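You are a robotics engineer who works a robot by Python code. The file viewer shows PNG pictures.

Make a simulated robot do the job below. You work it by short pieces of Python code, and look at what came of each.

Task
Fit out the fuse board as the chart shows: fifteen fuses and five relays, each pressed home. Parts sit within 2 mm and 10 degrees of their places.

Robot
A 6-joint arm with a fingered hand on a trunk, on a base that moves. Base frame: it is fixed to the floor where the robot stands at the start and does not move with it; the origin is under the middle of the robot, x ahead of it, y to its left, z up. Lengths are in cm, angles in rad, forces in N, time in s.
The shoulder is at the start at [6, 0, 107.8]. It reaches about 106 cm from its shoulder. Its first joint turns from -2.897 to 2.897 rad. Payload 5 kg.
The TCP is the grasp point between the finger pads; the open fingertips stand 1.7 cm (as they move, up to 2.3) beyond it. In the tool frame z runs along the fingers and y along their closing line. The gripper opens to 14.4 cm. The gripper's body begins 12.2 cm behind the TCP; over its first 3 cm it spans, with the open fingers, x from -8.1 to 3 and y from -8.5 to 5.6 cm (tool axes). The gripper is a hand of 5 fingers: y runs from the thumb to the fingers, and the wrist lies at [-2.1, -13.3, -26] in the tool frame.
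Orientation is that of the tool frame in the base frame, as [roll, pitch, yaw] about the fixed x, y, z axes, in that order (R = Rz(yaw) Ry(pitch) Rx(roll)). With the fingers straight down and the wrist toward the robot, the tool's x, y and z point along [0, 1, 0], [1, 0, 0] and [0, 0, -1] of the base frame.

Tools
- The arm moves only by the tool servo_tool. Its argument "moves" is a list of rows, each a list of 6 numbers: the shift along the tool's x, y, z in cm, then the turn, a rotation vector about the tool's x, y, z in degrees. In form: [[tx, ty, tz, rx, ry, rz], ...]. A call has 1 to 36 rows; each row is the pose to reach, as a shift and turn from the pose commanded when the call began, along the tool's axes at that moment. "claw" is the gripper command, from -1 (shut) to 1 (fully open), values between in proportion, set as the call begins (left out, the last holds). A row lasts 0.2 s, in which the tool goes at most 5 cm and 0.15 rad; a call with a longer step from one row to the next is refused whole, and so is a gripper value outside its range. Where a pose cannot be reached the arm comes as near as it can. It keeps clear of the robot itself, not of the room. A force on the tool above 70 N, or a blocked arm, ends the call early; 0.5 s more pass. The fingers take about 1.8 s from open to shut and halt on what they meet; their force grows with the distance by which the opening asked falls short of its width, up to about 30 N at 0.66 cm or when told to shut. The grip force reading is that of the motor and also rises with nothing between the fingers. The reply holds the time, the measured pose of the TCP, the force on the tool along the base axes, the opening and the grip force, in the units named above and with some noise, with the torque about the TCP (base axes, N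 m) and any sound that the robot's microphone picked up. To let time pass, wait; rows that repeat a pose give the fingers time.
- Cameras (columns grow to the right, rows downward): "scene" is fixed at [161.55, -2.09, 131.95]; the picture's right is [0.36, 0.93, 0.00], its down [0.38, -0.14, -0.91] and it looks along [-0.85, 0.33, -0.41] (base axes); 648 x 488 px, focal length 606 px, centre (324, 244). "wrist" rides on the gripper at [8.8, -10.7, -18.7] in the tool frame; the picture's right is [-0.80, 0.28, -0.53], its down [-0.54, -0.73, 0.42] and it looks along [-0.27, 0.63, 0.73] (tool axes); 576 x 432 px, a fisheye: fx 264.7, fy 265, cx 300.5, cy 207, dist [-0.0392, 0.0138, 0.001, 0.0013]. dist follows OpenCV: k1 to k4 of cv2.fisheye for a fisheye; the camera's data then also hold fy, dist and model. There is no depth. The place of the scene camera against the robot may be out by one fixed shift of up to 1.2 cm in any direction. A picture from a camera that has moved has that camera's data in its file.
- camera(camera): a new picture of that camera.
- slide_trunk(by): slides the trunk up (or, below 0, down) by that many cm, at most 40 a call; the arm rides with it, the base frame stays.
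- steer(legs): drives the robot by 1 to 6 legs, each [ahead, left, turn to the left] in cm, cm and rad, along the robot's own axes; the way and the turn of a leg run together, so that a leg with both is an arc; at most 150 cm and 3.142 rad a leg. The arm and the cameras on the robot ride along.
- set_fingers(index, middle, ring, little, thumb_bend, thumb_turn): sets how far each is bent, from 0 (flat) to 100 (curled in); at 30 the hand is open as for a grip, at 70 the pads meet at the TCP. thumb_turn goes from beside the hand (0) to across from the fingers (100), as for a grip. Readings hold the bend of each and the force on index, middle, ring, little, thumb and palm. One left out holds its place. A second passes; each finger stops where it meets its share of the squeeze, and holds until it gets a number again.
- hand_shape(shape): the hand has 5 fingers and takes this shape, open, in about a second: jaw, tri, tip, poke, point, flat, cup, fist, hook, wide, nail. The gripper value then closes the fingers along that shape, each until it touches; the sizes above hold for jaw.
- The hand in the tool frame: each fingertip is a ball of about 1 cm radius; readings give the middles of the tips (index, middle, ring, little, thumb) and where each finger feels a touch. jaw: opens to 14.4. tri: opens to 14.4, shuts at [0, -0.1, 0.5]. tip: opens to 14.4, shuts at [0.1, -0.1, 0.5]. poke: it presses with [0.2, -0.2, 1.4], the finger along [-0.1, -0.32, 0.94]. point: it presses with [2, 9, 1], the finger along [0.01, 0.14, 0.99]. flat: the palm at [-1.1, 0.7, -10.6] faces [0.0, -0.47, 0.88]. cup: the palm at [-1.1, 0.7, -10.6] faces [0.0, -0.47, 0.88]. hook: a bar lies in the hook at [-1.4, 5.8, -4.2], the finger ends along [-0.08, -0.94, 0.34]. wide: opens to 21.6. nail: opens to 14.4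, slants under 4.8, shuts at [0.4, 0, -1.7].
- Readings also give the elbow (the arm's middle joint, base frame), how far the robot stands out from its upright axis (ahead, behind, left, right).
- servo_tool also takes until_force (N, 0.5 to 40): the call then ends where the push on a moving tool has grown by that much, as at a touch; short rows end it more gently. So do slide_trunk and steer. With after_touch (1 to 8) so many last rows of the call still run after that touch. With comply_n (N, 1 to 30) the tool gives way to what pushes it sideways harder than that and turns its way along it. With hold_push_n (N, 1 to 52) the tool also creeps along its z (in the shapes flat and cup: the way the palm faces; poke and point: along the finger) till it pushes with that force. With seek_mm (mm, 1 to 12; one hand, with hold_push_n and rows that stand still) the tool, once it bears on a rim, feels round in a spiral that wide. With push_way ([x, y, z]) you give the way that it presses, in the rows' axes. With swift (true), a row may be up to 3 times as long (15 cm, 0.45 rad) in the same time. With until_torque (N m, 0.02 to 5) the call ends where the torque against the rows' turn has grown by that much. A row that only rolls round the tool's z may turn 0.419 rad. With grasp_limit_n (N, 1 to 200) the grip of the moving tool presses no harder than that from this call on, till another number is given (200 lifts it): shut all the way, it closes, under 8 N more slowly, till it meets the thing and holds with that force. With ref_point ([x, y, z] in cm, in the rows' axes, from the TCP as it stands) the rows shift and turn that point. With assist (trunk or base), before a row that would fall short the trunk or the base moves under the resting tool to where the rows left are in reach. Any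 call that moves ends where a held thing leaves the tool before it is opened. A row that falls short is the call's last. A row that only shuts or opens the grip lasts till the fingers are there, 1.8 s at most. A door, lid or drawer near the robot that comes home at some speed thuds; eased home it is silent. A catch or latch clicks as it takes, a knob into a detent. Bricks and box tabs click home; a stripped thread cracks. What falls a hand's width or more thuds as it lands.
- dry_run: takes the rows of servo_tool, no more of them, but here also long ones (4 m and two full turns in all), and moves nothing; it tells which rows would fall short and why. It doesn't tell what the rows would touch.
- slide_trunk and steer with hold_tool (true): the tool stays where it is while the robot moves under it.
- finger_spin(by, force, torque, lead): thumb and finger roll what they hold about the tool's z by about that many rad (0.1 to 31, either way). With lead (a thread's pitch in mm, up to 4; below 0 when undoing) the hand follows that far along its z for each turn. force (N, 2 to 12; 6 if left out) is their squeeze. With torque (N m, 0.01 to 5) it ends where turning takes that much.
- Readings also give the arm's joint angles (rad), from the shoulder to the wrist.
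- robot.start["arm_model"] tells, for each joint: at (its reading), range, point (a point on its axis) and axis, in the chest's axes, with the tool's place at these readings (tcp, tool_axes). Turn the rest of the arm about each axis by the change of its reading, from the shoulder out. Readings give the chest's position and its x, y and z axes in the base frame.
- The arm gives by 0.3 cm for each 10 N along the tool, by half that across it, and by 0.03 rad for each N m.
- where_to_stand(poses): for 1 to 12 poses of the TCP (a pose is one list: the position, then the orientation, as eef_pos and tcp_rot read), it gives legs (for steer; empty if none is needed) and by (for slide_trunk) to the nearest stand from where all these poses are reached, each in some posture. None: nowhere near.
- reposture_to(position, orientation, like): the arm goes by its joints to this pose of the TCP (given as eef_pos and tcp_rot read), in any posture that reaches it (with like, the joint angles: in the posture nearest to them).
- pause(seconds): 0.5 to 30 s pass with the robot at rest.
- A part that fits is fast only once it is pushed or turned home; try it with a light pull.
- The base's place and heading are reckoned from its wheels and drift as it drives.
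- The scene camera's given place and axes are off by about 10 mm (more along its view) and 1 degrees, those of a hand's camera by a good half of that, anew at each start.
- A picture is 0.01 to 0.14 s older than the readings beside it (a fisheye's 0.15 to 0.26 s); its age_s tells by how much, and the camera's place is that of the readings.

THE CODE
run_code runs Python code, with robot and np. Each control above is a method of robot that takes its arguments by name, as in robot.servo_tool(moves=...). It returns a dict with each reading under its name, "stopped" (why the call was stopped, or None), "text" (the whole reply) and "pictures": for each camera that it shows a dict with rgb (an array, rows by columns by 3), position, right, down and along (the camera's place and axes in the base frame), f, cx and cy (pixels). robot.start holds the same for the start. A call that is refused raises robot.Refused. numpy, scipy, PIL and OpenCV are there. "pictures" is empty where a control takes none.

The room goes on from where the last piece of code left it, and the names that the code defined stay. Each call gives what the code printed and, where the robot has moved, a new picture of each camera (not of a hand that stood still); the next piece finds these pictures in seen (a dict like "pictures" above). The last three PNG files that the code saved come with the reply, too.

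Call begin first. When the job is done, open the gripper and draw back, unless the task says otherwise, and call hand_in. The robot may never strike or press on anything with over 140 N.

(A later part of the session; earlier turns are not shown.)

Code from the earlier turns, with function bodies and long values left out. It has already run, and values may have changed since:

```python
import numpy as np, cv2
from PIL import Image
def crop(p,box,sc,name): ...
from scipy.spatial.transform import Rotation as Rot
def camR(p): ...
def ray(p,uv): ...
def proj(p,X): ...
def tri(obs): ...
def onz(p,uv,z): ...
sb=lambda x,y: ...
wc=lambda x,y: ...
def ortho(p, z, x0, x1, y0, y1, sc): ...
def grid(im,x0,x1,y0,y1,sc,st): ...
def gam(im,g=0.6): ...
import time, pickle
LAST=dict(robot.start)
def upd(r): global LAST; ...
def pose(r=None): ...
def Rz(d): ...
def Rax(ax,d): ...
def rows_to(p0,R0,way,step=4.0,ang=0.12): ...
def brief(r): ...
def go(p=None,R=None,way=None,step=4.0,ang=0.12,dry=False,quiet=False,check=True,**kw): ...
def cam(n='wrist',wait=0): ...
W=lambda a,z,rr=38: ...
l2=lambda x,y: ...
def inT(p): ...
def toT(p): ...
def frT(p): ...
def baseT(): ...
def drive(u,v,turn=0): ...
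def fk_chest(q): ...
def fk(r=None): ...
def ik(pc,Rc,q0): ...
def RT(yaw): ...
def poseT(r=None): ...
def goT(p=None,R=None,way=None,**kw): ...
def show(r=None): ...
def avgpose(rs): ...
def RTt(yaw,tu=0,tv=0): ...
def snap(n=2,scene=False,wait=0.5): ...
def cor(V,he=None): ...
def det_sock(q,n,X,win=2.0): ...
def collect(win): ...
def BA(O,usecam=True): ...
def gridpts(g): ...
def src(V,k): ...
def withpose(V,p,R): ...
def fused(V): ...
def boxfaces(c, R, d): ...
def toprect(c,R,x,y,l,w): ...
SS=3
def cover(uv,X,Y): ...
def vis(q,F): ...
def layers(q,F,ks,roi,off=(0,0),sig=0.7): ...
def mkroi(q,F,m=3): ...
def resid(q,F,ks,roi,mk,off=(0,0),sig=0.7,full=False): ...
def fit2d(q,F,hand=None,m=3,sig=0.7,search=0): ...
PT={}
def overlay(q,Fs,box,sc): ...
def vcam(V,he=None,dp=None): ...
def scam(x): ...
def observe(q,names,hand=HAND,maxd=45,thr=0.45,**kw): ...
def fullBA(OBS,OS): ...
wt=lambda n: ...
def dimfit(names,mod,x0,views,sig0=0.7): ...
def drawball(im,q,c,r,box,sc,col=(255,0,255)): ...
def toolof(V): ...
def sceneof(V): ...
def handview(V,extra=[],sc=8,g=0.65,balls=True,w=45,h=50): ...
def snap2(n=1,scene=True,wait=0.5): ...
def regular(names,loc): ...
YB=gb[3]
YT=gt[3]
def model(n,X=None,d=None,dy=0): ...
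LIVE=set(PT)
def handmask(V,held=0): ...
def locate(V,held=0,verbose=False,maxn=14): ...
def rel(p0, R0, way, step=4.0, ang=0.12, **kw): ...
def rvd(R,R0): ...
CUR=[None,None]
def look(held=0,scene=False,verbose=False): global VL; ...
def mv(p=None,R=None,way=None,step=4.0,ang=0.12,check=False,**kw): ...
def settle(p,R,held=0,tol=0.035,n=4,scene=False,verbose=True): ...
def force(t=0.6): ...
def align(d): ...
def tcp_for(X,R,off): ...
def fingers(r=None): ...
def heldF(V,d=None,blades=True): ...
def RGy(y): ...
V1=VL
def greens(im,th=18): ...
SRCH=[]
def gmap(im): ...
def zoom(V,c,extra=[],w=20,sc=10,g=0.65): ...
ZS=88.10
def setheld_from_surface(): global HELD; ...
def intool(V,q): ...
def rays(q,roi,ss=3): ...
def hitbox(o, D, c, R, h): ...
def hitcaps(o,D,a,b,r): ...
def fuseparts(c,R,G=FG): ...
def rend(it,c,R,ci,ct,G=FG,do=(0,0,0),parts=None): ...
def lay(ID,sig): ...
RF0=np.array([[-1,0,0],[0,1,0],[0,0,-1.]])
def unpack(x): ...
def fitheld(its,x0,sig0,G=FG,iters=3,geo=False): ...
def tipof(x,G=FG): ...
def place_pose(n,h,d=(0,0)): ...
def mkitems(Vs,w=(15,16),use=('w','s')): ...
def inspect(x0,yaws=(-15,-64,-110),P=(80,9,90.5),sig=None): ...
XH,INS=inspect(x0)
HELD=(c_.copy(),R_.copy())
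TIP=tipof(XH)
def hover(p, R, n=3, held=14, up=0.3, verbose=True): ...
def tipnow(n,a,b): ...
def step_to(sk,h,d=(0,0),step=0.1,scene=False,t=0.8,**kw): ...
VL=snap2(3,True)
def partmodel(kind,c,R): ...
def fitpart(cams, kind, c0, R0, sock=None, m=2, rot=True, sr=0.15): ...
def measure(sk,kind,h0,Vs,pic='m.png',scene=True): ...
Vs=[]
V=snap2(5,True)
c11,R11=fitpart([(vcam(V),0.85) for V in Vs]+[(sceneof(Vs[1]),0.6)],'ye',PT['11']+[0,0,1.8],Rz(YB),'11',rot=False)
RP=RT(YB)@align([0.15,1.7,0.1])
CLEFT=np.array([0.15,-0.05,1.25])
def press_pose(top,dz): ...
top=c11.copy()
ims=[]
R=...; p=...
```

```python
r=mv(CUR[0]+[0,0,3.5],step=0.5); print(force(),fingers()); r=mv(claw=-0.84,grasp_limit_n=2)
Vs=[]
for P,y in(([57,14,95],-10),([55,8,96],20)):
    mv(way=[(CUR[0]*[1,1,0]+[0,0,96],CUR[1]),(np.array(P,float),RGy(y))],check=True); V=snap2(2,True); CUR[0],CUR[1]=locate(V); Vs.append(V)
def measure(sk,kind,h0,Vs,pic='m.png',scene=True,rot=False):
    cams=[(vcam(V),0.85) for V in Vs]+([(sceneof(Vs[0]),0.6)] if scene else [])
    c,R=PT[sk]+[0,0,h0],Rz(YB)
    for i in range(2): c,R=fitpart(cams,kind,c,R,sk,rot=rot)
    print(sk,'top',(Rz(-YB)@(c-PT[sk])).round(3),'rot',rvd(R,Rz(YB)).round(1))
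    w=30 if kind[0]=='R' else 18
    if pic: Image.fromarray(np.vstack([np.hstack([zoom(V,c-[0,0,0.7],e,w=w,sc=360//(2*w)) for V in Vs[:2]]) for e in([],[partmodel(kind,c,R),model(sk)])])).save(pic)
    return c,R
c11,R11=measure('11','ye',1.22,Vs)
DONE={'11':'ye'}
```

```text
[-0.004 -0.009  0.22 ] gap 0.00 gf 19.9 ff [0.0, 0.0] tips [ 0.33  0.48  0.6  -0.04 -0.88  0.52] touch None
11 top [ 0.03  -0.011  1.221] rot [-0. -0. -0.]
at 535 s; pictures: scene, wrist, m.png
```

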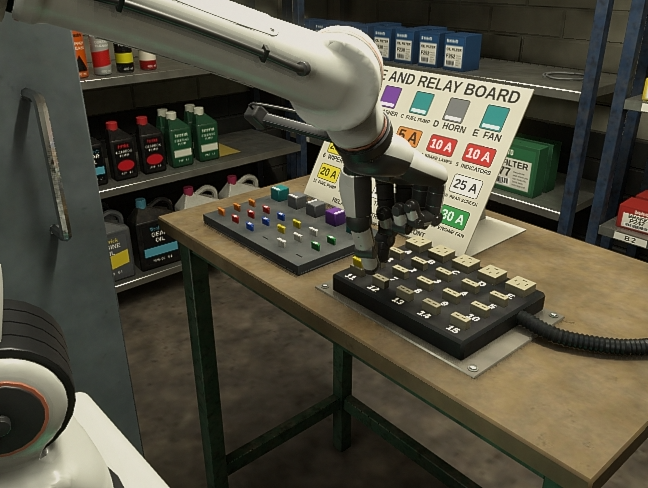

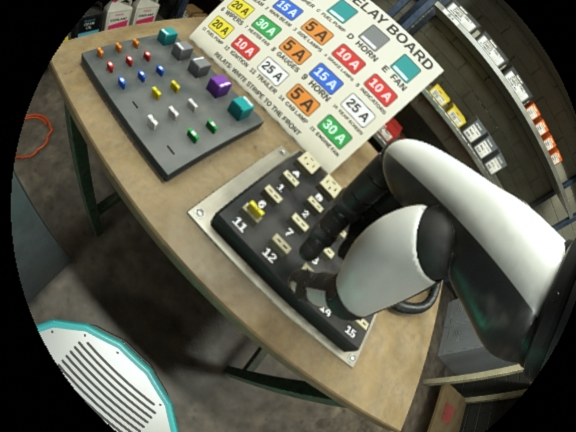

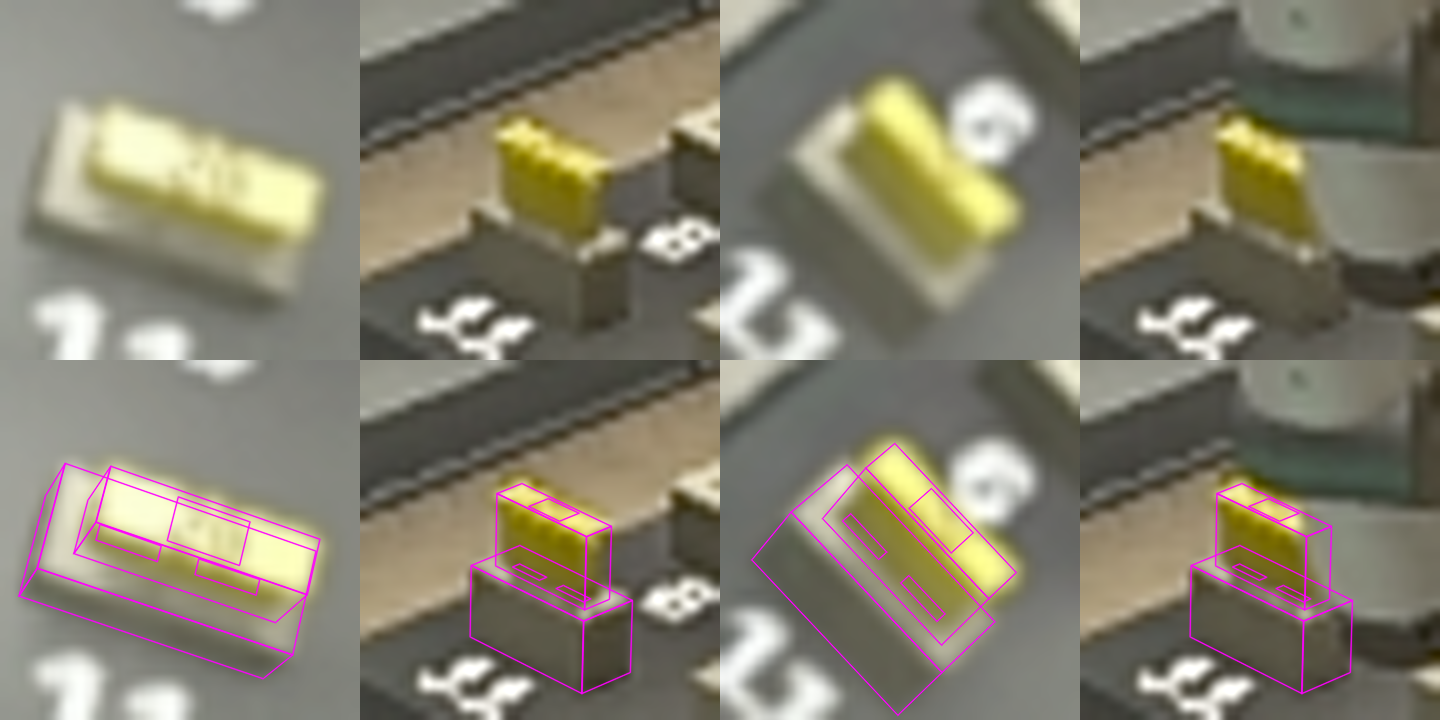

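```python
HEARD=[]
def upd(r):
    global LAST
    if 'eef_pos' in r: LAST=r
    if r.get('heard'): HEARD.append((r.get('clock'),r['heard'])); print('  heard',r['heard'],r.get('clock'))
    return r
_m1=model
def model(n,X=None,d=None,dy=0):
    if n[:2]=='s_': return [toprect(PT[n],Rz(YT),0,0,1.5,0.16)]
    if n[:2]=='f_': return [(a,b,0) for a,b in _m1(n[2:])[:5]]+[(a,b,1) for a,b in partmodel(DONE[n[2:]],PT[n],Rz(YB))]
    return _m1(n,X,d,dy)
def vis(q,F): return [k for k,f in enumerate(F) if f[0]@(q['position']-f[1].mean(0))/np.linalg.norm(q['position']-f[1].mean(0))>0.03]
def layers(q,F,ks,roi,off=(0,0),sig=0.7):
    x0,y0,x1,y1=roi
    X,Y=np.meshgrid((x0-0.5+(np.arange((x1-x0)*SS)+0.5)/SS).astype(np.float32),(y0-0.5+(np.arange((y1-y0)*SS)+0.5)/SS).astype(np.float32))
    ms=[cover(proj(q,F[k][1])+off,X,Y).astype(np.float32) for k in ks]
    if len(F[0])==3:
        occ=np.clip(sum(m for m,k in zip(ms,ks) if F[k][2]==1),0,1); ms=[m*(1-occ) if F[k][2]==0 else m for m,k in zip(ms,ks)]
    return [cv2.GaussianBlur(m.astype(np.float32),(0,0),sig*SS).reshape(y1-y0,SS,x1-x0,SS).mean((1,3)) for m in ms]
def emptied(n):
    LIVE.discard(n)
    if n[0]!='R': PT['s_'+n]=PT[n]*[1,1,0]+[0,0,88.12]; LIVE.add('s_'+n)
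def seated(sk,kind):
    DONE[sk]=kind; LIVE.discard(sk); PT['f_'+sk]=PT[sk]+[0,0,2.62 if kind[0]=='R' else 1.22]; LIVE.add('f_'+sk)
emptied('gr0'); emptied('ye0'); seated('11','ye')
for V in Vs:
    q=vcam(V); print([(t[0],(t[1]-proj(q,PT[t[0]])[0]).round(2),round(t[2],2)) for t in observe(q,['s_gr0','s_ye0','f_11','6','wh0'],None,60,thr=0.9,sig=0.8)])
print('door foot',onz(vcam(SRCH[1]),(116.5,183),0),onz(vcam(V1),(69,316),0))
RC=align([0.14,2.64,0.07]); RG=RT(YT)@RC
def pick(n):
    global HELD,XH
    X=PT[n]; LIVE.discard(n); g=tcp_for(X,RG,[0.12,0.0,0.60])
    z=max(CUR[0][2],96); mv(way=[(CUR[0]*[1,1,0]+[0,0,z],CUR[1]),(g*[1,1,0]+[0,0,96],RG),(g+[0,0,2.5],RG)],check=True,claw=-0.84,grasp_limit_n=3)
    hover(g+[0,0,1.5],RG,2,held=0)
    tg=g+[0,0,0.0]
    for i in range(6):
        mv(way=[(tg+[0,0,0.35],RG),(tg,RG)],step=0.3); F=force(0.6); keep=list(CUR); a,b=look(); e=Rz(-YT)@(a-g); CUR[0],CUR[1]=keep
        print(' at fuse',e.round(2),F.round(1),[LAST['finger forces'][k] for k in(0,4)])
        if abs(e[0])<0.09 and abs(e[1])<0.05 and e[2]<0.035 and F[2]<2.2: break
        CUR[0]=CUR[0]+0.5*(a-g)*[1,1,0]
        if F[2]>=2.2: tg=tg+[0,0,0.04]
        elif e[2]>=0.035 and F[2]<0.7: tg=tg-[0,0,0.04]
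    assert abs(e[1])<0.15 and e[2]<0.09,'not placed'
    HELD=(b.T@(X-a), b.T@Rz(YT)); p0=CUR[0].copy()
    r=mv(claw=-1,grasp_limit_n=2.5); print(' shut',HELD[0].round(2),fingers())
    ff=[r['finger forces'][k] for k in(0,4)]
    if min(ff)<0.8: force(0.5); ff=[LAST['finger forces'][k] for k in(0,4)]; print(' shut',fingers())
    assert min(ff)>0.8,'no grip'
    s=np.array([0,-0.6,0])
    r=mv(way=[(p0+[0,0,0.45],RG),(p0+[0,0,0.95],RG),(p0+s*0.5+[0,0,1.0],RG),(p0+s+[0,0,0.95],RG),(p0+s+[0,0,0.7],RG),(p0+s+[0,0,0.5],RG),(p0+s+[0,0,0.3],RG),(p0+s+[0,0,0.12],RG)],step=0.6)
    F=force(0.6); print(' stood',r['stopped'],F.round(1),fingers())
    a,b=look(14); c=a+b@np.array([HELD[0][0],HELD[0][1],0.6]); c[2]=ZS+1.85; HELD=(b.T@(c-a),b.T@Rz(YT))
    r=mv(a+[0,0,0.8],step=0.4); r=mv(claw=-1,grasp_limit_n=5); force(0.5); print(' up',HELD[0].round(2),fingers())
    ff=[LAST['finger forces'][k] for k in(0,4)]; assert min(ff)>2,'lost'
    look(14,True); emptied(n)
    Image.fromarray(np.hstack([zoom(VL,CUR[0]-[0,0,1]),zoom(VL,CUR[0]-[0,0,1],[heldF(VL)])])).save('pick.png')
    XH=np.r_[HELD[0],2*Rot.from_matrix(HELD[1]@RF0.T).as_rotvec(),0.19,0.95,0.53,0.05,-1.02,0.37]
pick('ye1')
```

```text
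[('s_gr0', array([-0.1 , -0.05]), np.float64(0.2)), ('f_11', array([0.06, 0.18]), np.float64(0.36)), ('6', array([-0.07, -0.  ]), np.float64(0.14)), ('wh0', array([-0.05,  0.31]), np.float64(0.3))]
[('s_gr0', array([-0.29, -0.07]), np.float64(0.18)), ('s_ye0', array([ 0.06, -0.04]), np.float64(0.22)), ('f_11', array([0.27, 0.01]), np.float64(0.53)), ('6', array([-0.  , -0.04]), np.float64(0.26)), ('wh0', array([-0.18, -0.02]), np.float64(0.24))]
door foot [ 5.393 -9.502  0.   ] [ 5.605 -8.785  0.   ]
hover bias [ 0.095 -0.023  0.012] [0.039 0.019 0.038] [ 0.14  0.03 -0.03] 14 0.14
 at fuse [-0.01  0.    0.05] [0.  0.1 0.3] [0.0, 0.1]
 at fuse [ 0.03  0.04 -0.07] [ 0.2 -0.1 -0.1] [0.0, 0.1]
 shut [ 0.15 -0.03  0.52] gap 0.16 gf 3.1 ff [2.8, 3.1] tips [ 0.23  0.99  0.59  0.01 -1.28  0.39] touch [[0.11, 0.21, 0.6], [0.1, -0.33, 0.63]]
 stood None [-0.3  0.2  1.9] gap 0.16 gf 2.6 ff [3.3, 3.1] tips [ 0.23  0.99  0.59  0.01 -1.28  0.39] touch [[0.05, 0.21, 0.5], [0.15, -0.28, 0.33]]
 up [ 0.15 -0.02  0.19] gap 0.01 gf 5.2 ff [5.2, 5.2] tips [ 0.23  0.99  0.59  0.07 -1.16  0.36] touch [[0.21, 0.24, 0.63], [0.01, -0.31, 0.51]]
at 553 s; pictures: scene, wrist, pick.png
```

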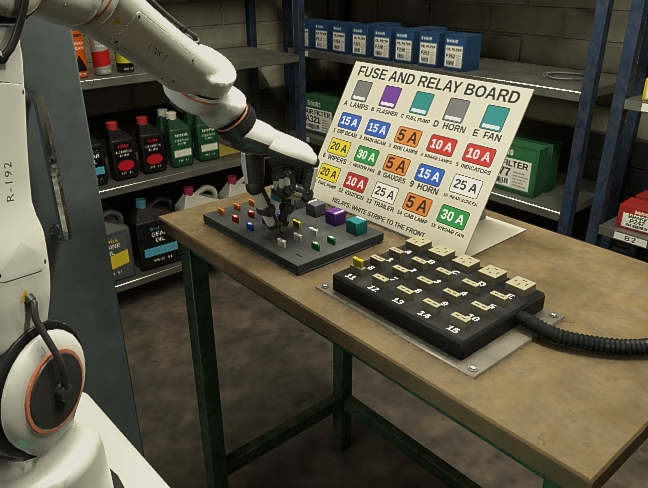

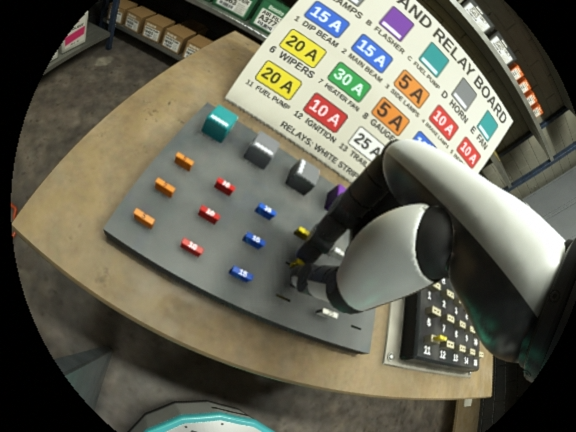

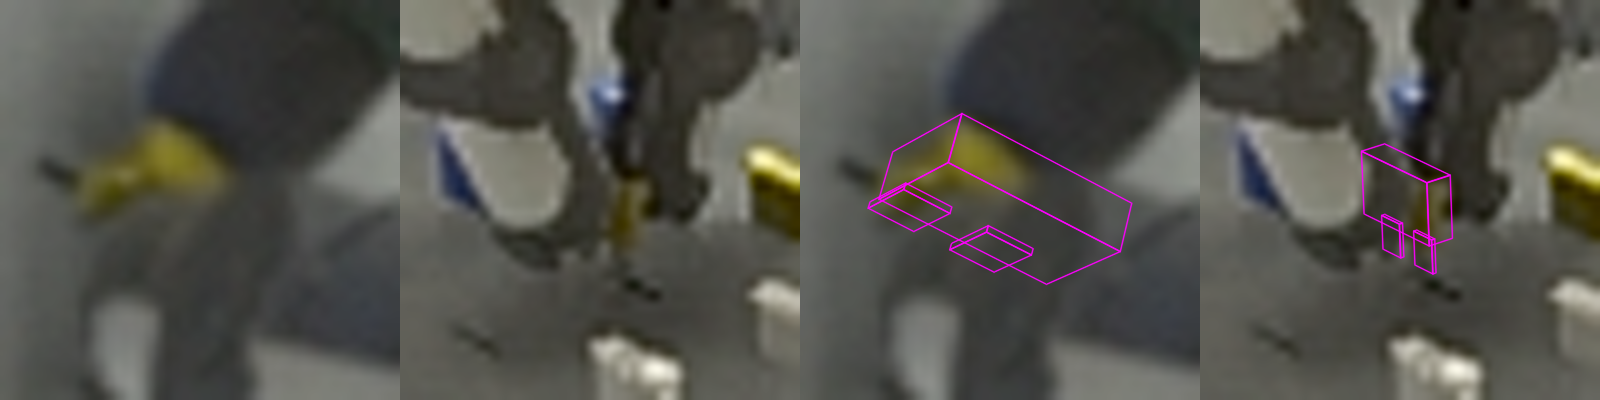

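```python
p0=CUR[0].copy(); r=mv(claw=-1,grasp_limit_n=3); print(force(0.5),fingers())
r=mv([p0[0],p0[1],90.3],step=0.4); r=mv([p0[0],p0[1],89.85],step=0.15); print(force(0.8),fingers())
a,b=look(14); print(a); c=a+b@np.array([HELD[0][0],HELD[0][1],0.6]); c[2]=ZS+1.85; HELD=(b.T@(c-a),b.T@Rz(YT)); XH[:3]=HELD[0]
r=mv(a+[0,0,0.8],step=0.4); r=mv(claw=-1,grasp_limit_n=5); force(0.5); print(' up',HELD[0].round(2),fingers())
def carry_inspect():
    global XH,HELD,TIP,INS
    r=mv(way=[(CUR[0]*[1,1,0]+[0,0,93],CUR[1]),([40,14,95.5],RGy(0)),([48,14,95.5],RGy(0)),([72,12,95.5],RGy(-10)),([80,9,94],RGy(-15))],step=2.5,check=True); print(' carried',r['stopped'],fingers())
    assert min(r['finger forces'][k] for k in(0,4))>2,'lost'
    XH,INS=inspect(XH,yaws=(-15,-64,-100))
    c_,R_,_,_=unpack(XH); HELD=(c_.copy(),R_.copy()); TIP=tipof(XH)
carry_inspect()
```

```text
[ 0.219  0.237 -0.36 ] gap 0.00 gf 3.4 ff [3.7, 3.7] tips [ 0.2   1.02  0.72  0.08 -1.28  0.41] touch [[0.13, 0.22, 0.59], [0.08, -0.34, 0.49]]
[-0.276  0.063  1.93 ] gap 0.00 gf 3.0 ff [3.2, 3.3] tips [ 0.24  0.87  0.59  0.02 -1.18  0.39] touch [[0.22, 0.25, 0.39], [0.2, -0.29, 0.36]]
[26.189 14.022 89.896]
 up [ 0.15 -0.01 -0.05] gap 0.00 gf 4.3 ff [5.0, 5.0] tips [ 0.24  0.87  0.59  0.02 -1.18  0.39] touch [[0.14, 0.25, 0.48], [0.05, -0.27, 0.26]]
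 carried None gap 0.00 gf 5.1 ff [5.0, 5.1] tips [ 0.24  0.87  0.59  0.02 -1.18  0.39] touch [[0.22, 0.15, 0.39], [0.07, -0.25, 0.3]]
held [ 0.166 -0.026 -0.058] [ 6.265  0.468 -5.64 ] tip [ 0.171 -0.222  1.731] [ 0.192  0.736  0.555  0.076 -1.073  0.407] [ 0.009 -0.005 -0.025 -0.042  0.046 -0.001  0.082  0.083  0.013 -0.014]
gap 0.00 gf 4.8 ff [5.5, 5.3] tips [ 0.17  0.84  0.67  0.02 -1.18  0.39] touch [[0.17, 0.04, 0.39], [0.13, -0.42, 0.27]]
at 573 s; pictures: scene, wrist, held.png
```

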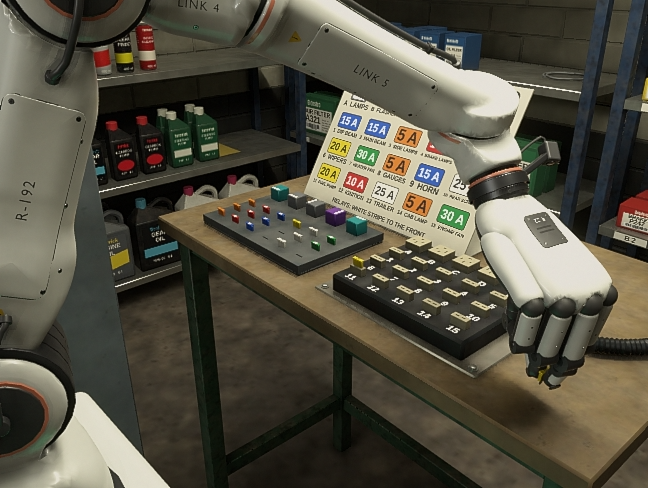

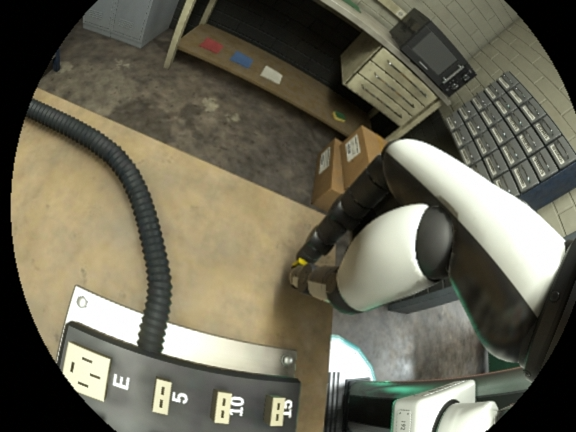

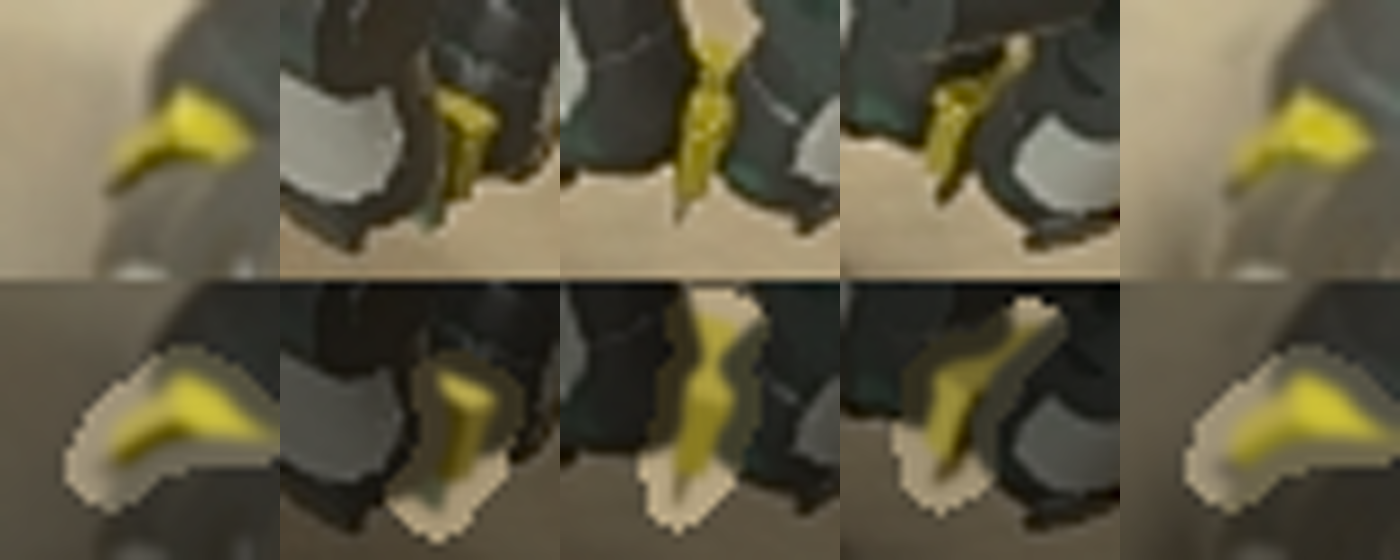

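```python
def approach(sk):
    LIVE.discard(sk); p,R=place_pose(sk,3.5)
    r=mv(way=[(CUR[0]*[1,1,0]+[0,0,96],CUR[1]),([74,11,96.5],RGy(-40)),([69,12,96.5],R),(p,R)],step=2.5,check=True)
    assert min(r['finger forces'][k] for k in(0,4))>2,'lost'
    p,R=place_pose(sk,0.55); hover(p,R,3)
sk='6'; approach(sk); ims=[]
def shot(): ims.append(np.hstack([zoom(VL,PT[sk]+[0,0,0.8],g=0.55),zoom(VL,PT[sk]+[0,0,0.8],[heldF(VL),model(sk)],g=0.55)]))
for h in(0.35,0.22,0.09,-0.04,-0.17):
    F,t=step_to(sk,h,scene=True,step=0.15)
    if F[2]>2.3: break
shot()
r=mv(claw=-1,grasp_limit_n=14); print(force(1),fingers())
for h in np.arange(h-0.15,-1.0,-0.15):
    F,t=step_to(sk,h,scene=True,step=0.15); print('    ',fingers())
    if F[2]>12: break
shot()
Image.fromarray(np.vstack(ims)).save('a.png')
```

```text
hover bias [0.003 0.05  0.107] [0.039 0.02  0.023] [ 0.3 -0.   0.3] 14 0.15
h 0.35 tip [-0.05 -0.03  0.34] F [-0.1  0.1  0.2] ff [5.2, 5.2]  
h 0.22 tip [-0.02 -0.03  0.18] F [-0.   0.5  0.4] ff [5.6, 4.9]  
h 0.09 tip [ 0.   -0.02  0.13] F [-0.5  0.5  0.5] ff [5.6, 5.0]  
h -0.04 tip [ 0.01 -0.01 -0.01] F [-0.3  0.5  2.4] ff [5.8, 5.1]  
[0.143 0.095 1.16 ] gap 0.00 gf 14.1 ff [13.8, 13.7] tips [ 0.18  0.79  0.62 -0.08 -1.15  0.39] touch [[0.14, 0.19, 0.41], [0.09, -0.31, 0.43]]
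h -0.19 tip [-0.03  0.02 -0.11] F [ 0.4 -1.   2.8] ff [13.4, 14.6]  
     gap 0.00 gf 13.8 ff [13.4, 14.6] tips [ 0.18  0.79  0.62 -0.08 -1.15  0.39] touch [[0.11, 0.14, 0.4], [0.09, -0.21, 0.41]]
h -0.34 tip [-0.02  0.01 -0.16] F [ 0.3 -0.6  4.5] ff [13.9, 14.5]  
     gap 0.00 gf 14.2 ff [13.9, 14.5] tips [ 0.18  0.79  0.62 -0.08 -1.15  0.39] touch [[0.12, 0.15, 0.4], [0.09, -0.36, 0.42]]
h -0.49 tip [-0.01  0.01 -0.21] F [ 0.1 -0.7  5.7] ff [13.9, 14.9]  
     gap 0.00 gf 14.2 ff [13.9, 14.9] tips [ 0.18  0.79  0.62  0.06 -0.95  0.38] touch [[0.0, 0.14, 0.38], [0.11, -0.24, 0.42]]
h -0.64 tip [-0.05 -0.02 -0.29] F [ 1.1 -0.2  7.2] ff [14.6, 14.5]  
     gap 0.00 gf 13.5 ff [14.6, 14.5] tips [ 0.18  0.79  0.62  0.06 -0.95  0.38] touch [[0.07, 0.27, 0.5], [0.1, -0.25, 0.45]]
h -0.79 tip [-0.04  0.01 -0.35] F [ 0.9 -0.8  8. ] ff [14.1, 15.6]  
     gap 0.00 gf 13.3 ff [14.1, 15.6] tips [ 0.18  0.79  0.62  0.06 -0.95  0.38] touch [[0.05, 0.16, 0.4], [0.14, -0.32, 0.35]]
  heard snap 604.3
h -0.94 tip [-0.09 -0.01 -0.76] F [ 1.5 -0.6 12.2] ff [15.8, 16.8]  ['heard: snap']
     gap 0.00 gf 14.0 ff [15.8, 16.8] tips [ 0.18  0.79  0.62  0.06 -0.95  0.38] touch [[0.13, 0.16, 0.61], [0.13, -0.29, 0.49]]
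at 606 s; pictures: scene, wrist, a.png
```

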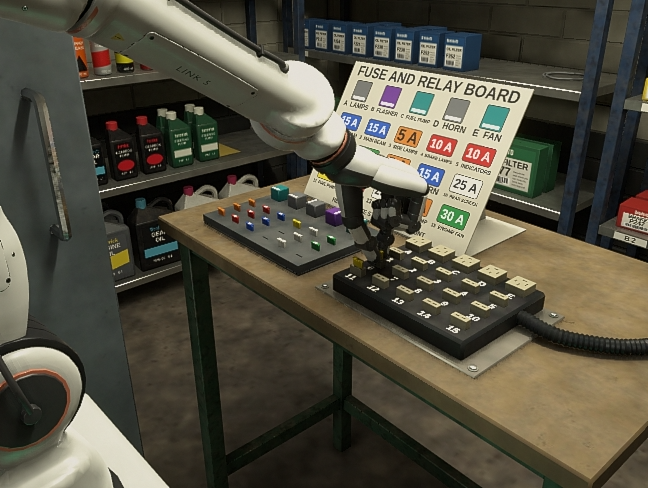

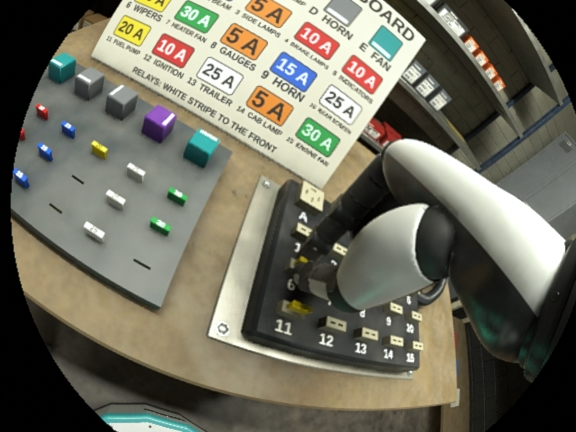

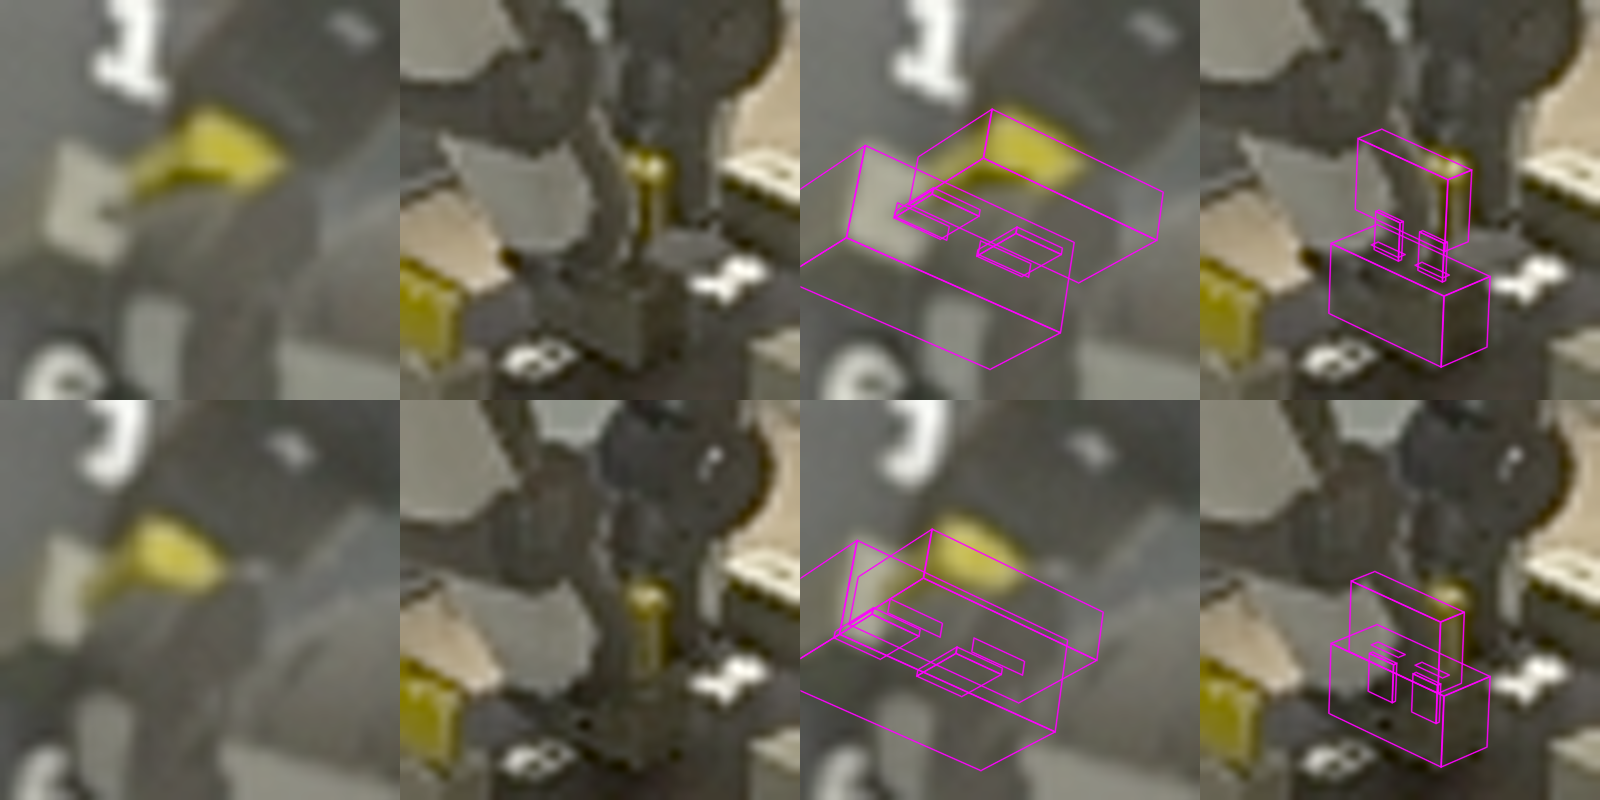

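```python
def finish(sk,kind):
    # let go, rise, press on the top with the shut pinch
    p,R=CUR; mv(p+[0,0,0.25],R); mv(claw=-0.85); a,b=look(14); mv(a+[0,0,2.2],step=0.5)
    top=PT[sk]+[0,0,1.22]; p,R=press_pose(top,1.0); mv(p,R,step=0.5); mv(claw=-1,grasp_limit_n=8); look(14); mv(p,R)
    log=[]
    for dz in(-0.1,-0.35,-0.55,-0.7,-0.85,-1.0):
        p,R=press_pose(top,dz); r=mv(p,R,step=0.25); F=force(0.5); log.append((dz,round(float(poseT()[0][2]-p[2]+dz),2),round(float(F[2]),1)))
        if F[2]>16: break
    print(' press',log); mv(p+[0,0,3.5],R,step=0.6); mv(claw=-0.84,grasp_limit_n=3); CUR[0],CUR[1]=poseT()
def verify(sk,kind):
    Vs=[]; X=PT[sk]
    for P,y in((X+[8,3,0],-10),(X+[5,-4,0],25)):
        P[2]=97; mv(way=[(CUR[0]*[1,1,0]+[0,0,97],CUR[1]),(P,RGy(y))],check=True); V=snap2(1,True); CUR[0],CUR[1]=locate(V); Vs.append(V)
    c,R=measure(sk,kind,1.22,Vs,pic='m_%s.png'%sk,scene=False); seated(sk,kind); return c
finish('6','ye'); verify('6','ye')
```

```text
press [(-0.1, 0.03, 2.3), (-0.35, -0.03, 5.7), (-0.55, -0.06, 7.3), (-0.7, -0.07, 18.2)]
6 top [-0.006  0.005  1.232] rot [-0.  0. -0.]
at 626 s; pictures: scene, wrist, m_6.png
```

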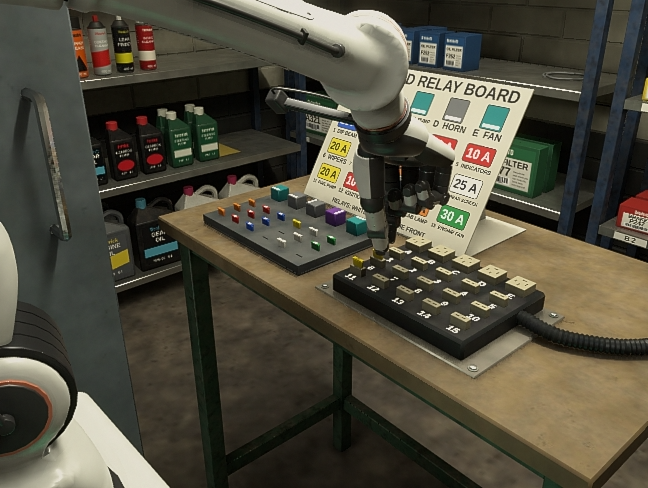

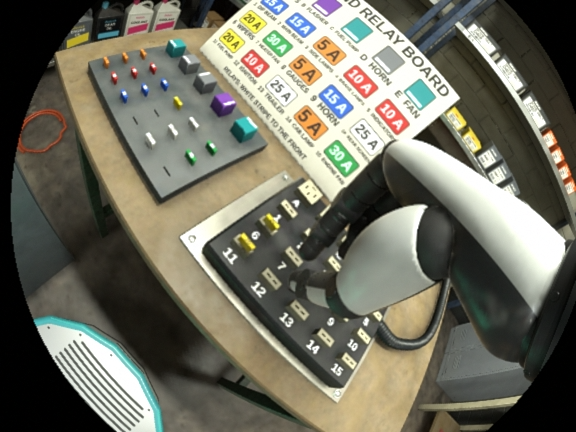

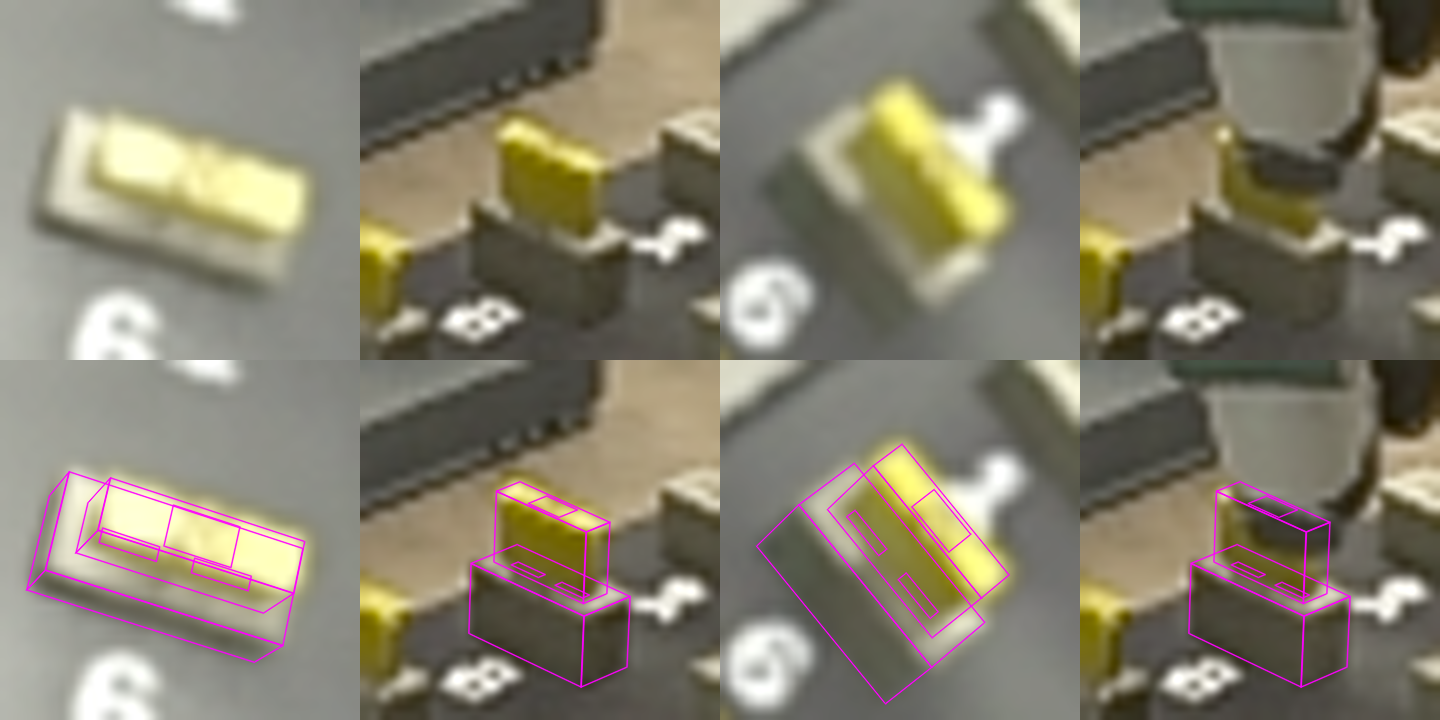

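```python
def pick(n):
    global HELD,XH
    X=PT[n]; LIVE.discard(n); g=tcp_for(X,RG,[0.12,0.0,0.58])
    z=max(CUR[0][2],96); mv(way=[(CUR[0]*[1,1,0]+[0,0,z],CUR[1]),(g*[1,1,0]+[0,0,96],RG),(g+[0,0,2.5],RG)],check=True,claw=-0.84,grasp_limit_n=3)
    hover(g+[0,0,1.5],RG,2,held=0,verbose=False)
    tg=g+[0,0,-0.02]
    for i in range(8):
        mv(way=[(tg+[0,0,0.35],RG),(tg,RG)],step=0.3); F=force(0.6); keep=list(CUR); a,b=look(); e=Rz(-YT)@(a-g); CUR[0],CUR[1]=keep
        if abs(e[0])<0.09 and abs(e[1])<0.05 and e[2]<0.03 and F[2]<2.2: break
        CUR[0]=CUR[0]+0.5*(a-g)*[1,1,0]
        if F[2]>=2.2: tg=tg+[0,0,0.03]
        elif e[2]>=0.03 and F[2]<0.7: tg=tg-[0,0,0.04]
    print(n,'at fuse',i,e.round(2),F.round(1),len(VL['O']),round(VL['rms'],2))
    assert abs(e[1])<0.1 and e[2]<0.06,'not placed'
    HELD=(b.T@(X-a), b.T@Rz(YT)); p0=keep[0].copy(); CUR[0]=p0.copy()
    r=mv(claw=-1,grasp_limit_n=2.5)
    ff=[r['finger forces'][k] for k in(0,4)]
    if min(ff)<0.8: force(0.5); ff=[LAST['finger forces'][k] for k in(0,4)]
    print(' shut',HELD[0].round(2),fingers()); assert min(ff)>0.8,'no grip'
    s=np.array([0,-0.6,0])
    r=mv(way=[(p0+[0,0,0.45],RG),(p0+[0,0,0.95],RG),(p0+s*0.5+[0,0,1.0],RG),(p0+s+[0,0,0.95],RG)]+[(p0+s+[0,0,z],RG) for z in(0.7,0.5,0.3,0.15,0.0)],step=0.6)
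    F=force(0.6); a,b=look(14)
    for k in range(2):
        if a[2]<89.98: break
        mv([a[0],a[1],89.84],step=0.15); F=force(0.6); a,b=look(14)
    print(' stood',r['stopped'],a[2].round(2),F.round(1),fingers())
    c=a+b@np.array([HELD[0][0],HELD[0][1],0.6]); c[2]=ZS+1.85; HELD=(b.T@(c-a),b.T@Rz(YT))
    r=mv(a+[0,0,0.8],step=0.4); r=mv(claw=-1,grasp_limit_n=5); force(0.5); print(' up',HELD[0].round(2),fingers())
    ff=[LAST['finger forces'][k] for k in(0,4)]; assert min(ff)>2,'lost'
    look(14,True); emptied(n)
    Image.fromarray(np.hstack([zoom(VL,CUR[0]-[0,0,1]),zoom(VL,CUR[0]-[0,0,1],[heldF(VL)])])).save('pick.png')
    XH=np.r_[HELD[0],2*np.radians([6,0,-5]),0.19,0.8,0.55,0.06,-1.05,0.39]
def insert(sk):
    approach(sk); n0=len(HEARD); log=[]
    def st(h):
        p,R=place_pose(sk,h); r=mv(p,R,step=0.15); F=force(0.6); keep=list(CUR); a,b=look(14); CUR[0],CUR[1]=keep; t=tipnow(sk,a,b)
        print('  h %.2f'%h,t.round(2),F.round(1),[LAST['finger forces'][k] for k in(0,4)]); return F,t
    for h in(0.22,0.09,-0.04,-0.17):
        F,t=st(h)
        if F[2]>2.0: break
    mv(claw=-1,grasp_limit_n=14); force(0.5)
    for h in np.arange(h-0.2,-1.35,-0.18):
        F,t=st(h)
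        if len(HEARD)>n0 or F[2]>12.5: break
    if len(HEARD)==n0:
        look(14,True); Image.fromarray(np.hstack([zoom(VL,PT[sk]+[0,0,0.8],g=0.55),zoom(VL,PT[sk]+[0,0,0.8],[heldF(VL),model(sk)],g=0.55)])).save('a.png'); raise Exception('no snap')
t0=time.time(); pick('bl0'); carry_inspect(); print(time.time()-t0)
```

```text
bl0 at fuse 1 [ 0.03 -0.03 -0.02] [-0.1 -0.1  0. ] 8 0.09
 shut [0.16 0.03 0.56] gap 0.09 gf 2.6 ff [2.4, 2.5] tips [ 0.19  0.98  0.57 -0.02 -1.39  0.49] touch [[0.1, 0.18, 0.6], [0.04, -0.28, 0.67]]
 stood None 89.94 [-0.1  0.4  1.2] gap 0.10 gf 3.0 ff [3.5, 3.0] tips [ 0.19  0.98  0.57  0.   -1.18  0.44] touch [[0.16, 0.21, 0.46], [0.13, -0.28, 0.15]]
 up [ 0.16  0.04 -0.  ] gap 0.00 gf 4.8 ff [5.3, 5.3] tips [ 0.19  0.98  0.57  0.16 -1.14  0.41] touch [[0.03, 0.28, 0.41], [0.11, -0.11, 0.31]]
 carried None gap 0.00 gf 4.6 ff [5.2, 5.1] tips [ 0.21  0.82  0.58  0.05 -1.24  0.5 ] touch [[0.13, 0.15, 0.4], [0.17, -0.29, 0.42]]
held [ 0.187 -0.059  0.065] [ 3.517 -0.049 -4.337] tip [ 0.181 -0.169  1.862] [ 0.163  0.776  0.562  0.085 -1.109  0.463] [-0.002  0.011  0.004 -0.052  0.033 -0.008  0.033  0.042  0.004  0.002]
gap 0.00 gf 5.3 ff [5.1, 5.1] tips [ 0.21  0.82  0.58  0.05 -1.24  0.5 ] touch [[0.13, 0.2, 0.39], [0.11, -0.24, 0.49]]
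107.20268774032593
at 660 s; pictures: scene, wrist, pick.png, held.png
```

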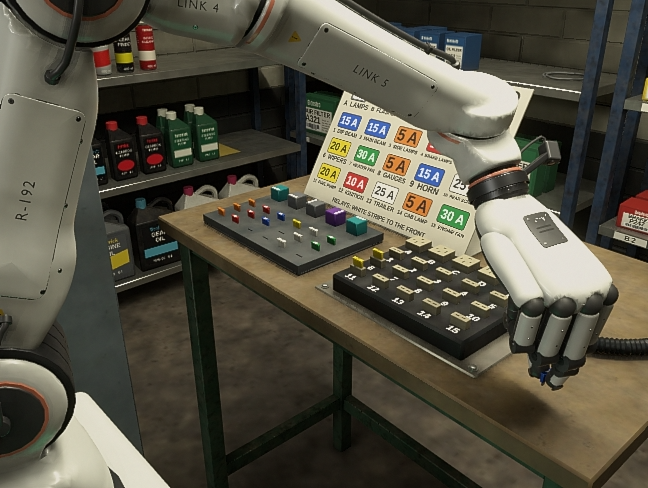

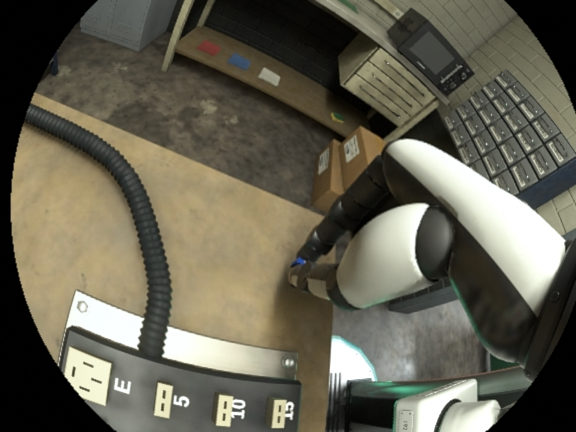

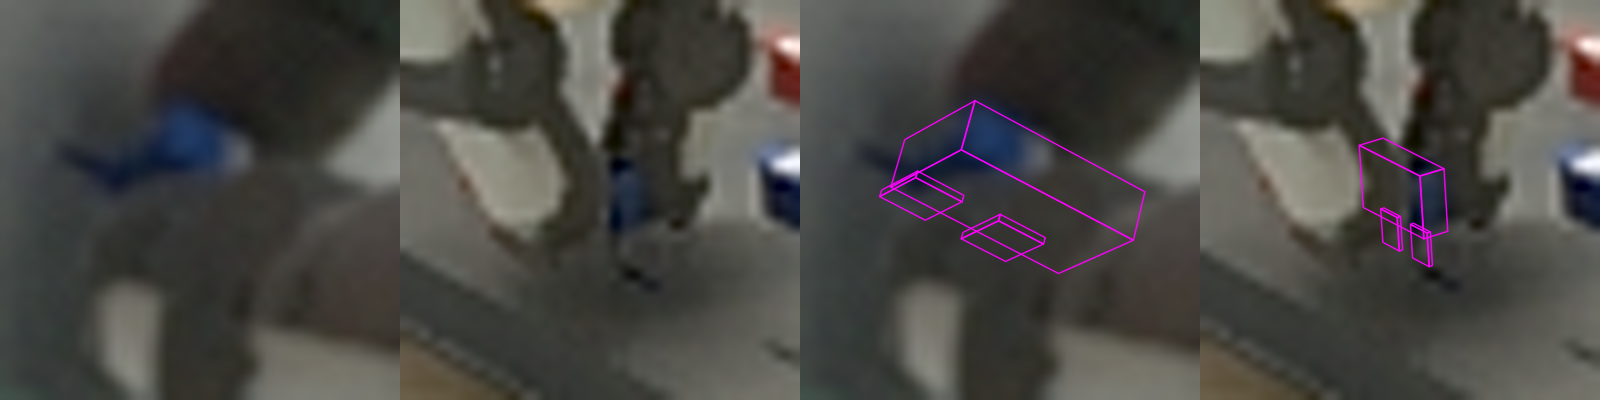

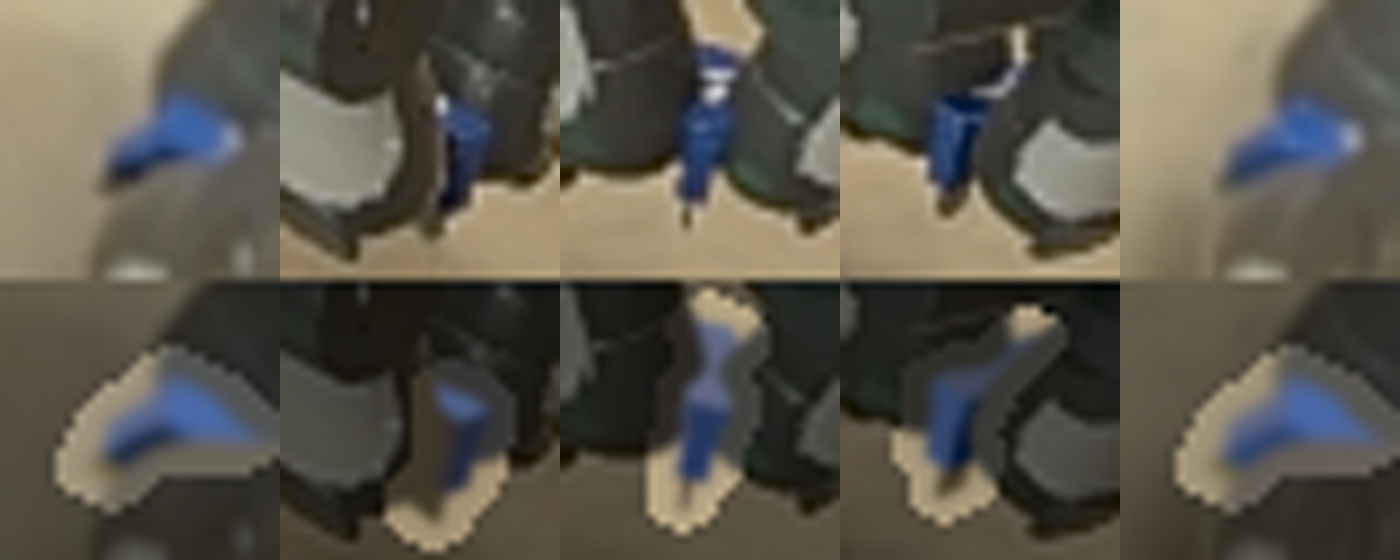

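```python
insert('1'); finish('1','bl'); verify('1','bl')
```

```text
hover bias [-0.01   0.019 -0.015] [0.021 0.036 0.019] [-0.15 -0.01 -0.12] 14 0.16
  h 0.22 [-0.04  0.02  0.2 ] [0.2 0.1 0.1] [5.5, 5.4]
  h 0.09 [-0.02  0.03  0.12] [0.1 0.2 0.1] [5.4, 5.4]
  h -0.04 [ 0.01  0.04 -0.02] [-0.2 -0.1  1. ] [5.3, 5.2]
  h -0.17 [ 0.03  0.04 -0.05] [-0.2 -0.1  1.3] [5.4, 5.2]
  h -0.37 [ 0.03  0.03 -0.19] [-0.   0.5  3.1] [14.6, 14.2]
  h -0.55 [ 0.05  0.04 -0.29] [0.2 0.3 5.2] [14.8, 14.8]
  h -0.73 [ 0.01  0.06 -0.39] [ 0.4 -0.9  6.4] [14.2, 15.7]
  h -0.91 [ 0.03  0.05 -0.47] [-0.1 -0.7  8.4] [14.8, 15.6]
  h -1.09 [ 0.04  0.05 -0.55] [ 0.2 -0.9  9.6] [14.8, 16.1]
  heard snap 689.1
  h -1.27 [ 0.01  0.   -0.88] [ 1.3 -0.6 16.8] [16.7, 19.9]
 press [(-0.1, 0.09, 3.3), (-0.35, 0.05, 6.7), (-0.55, 0.02, 9.8), (-0.7, -0.23, 20.1)]
1 top [0.062 0.032 1.231] rot [ 0.  0. -0.]
at 710 s; pictures: scene, wrist, m_1.png
```

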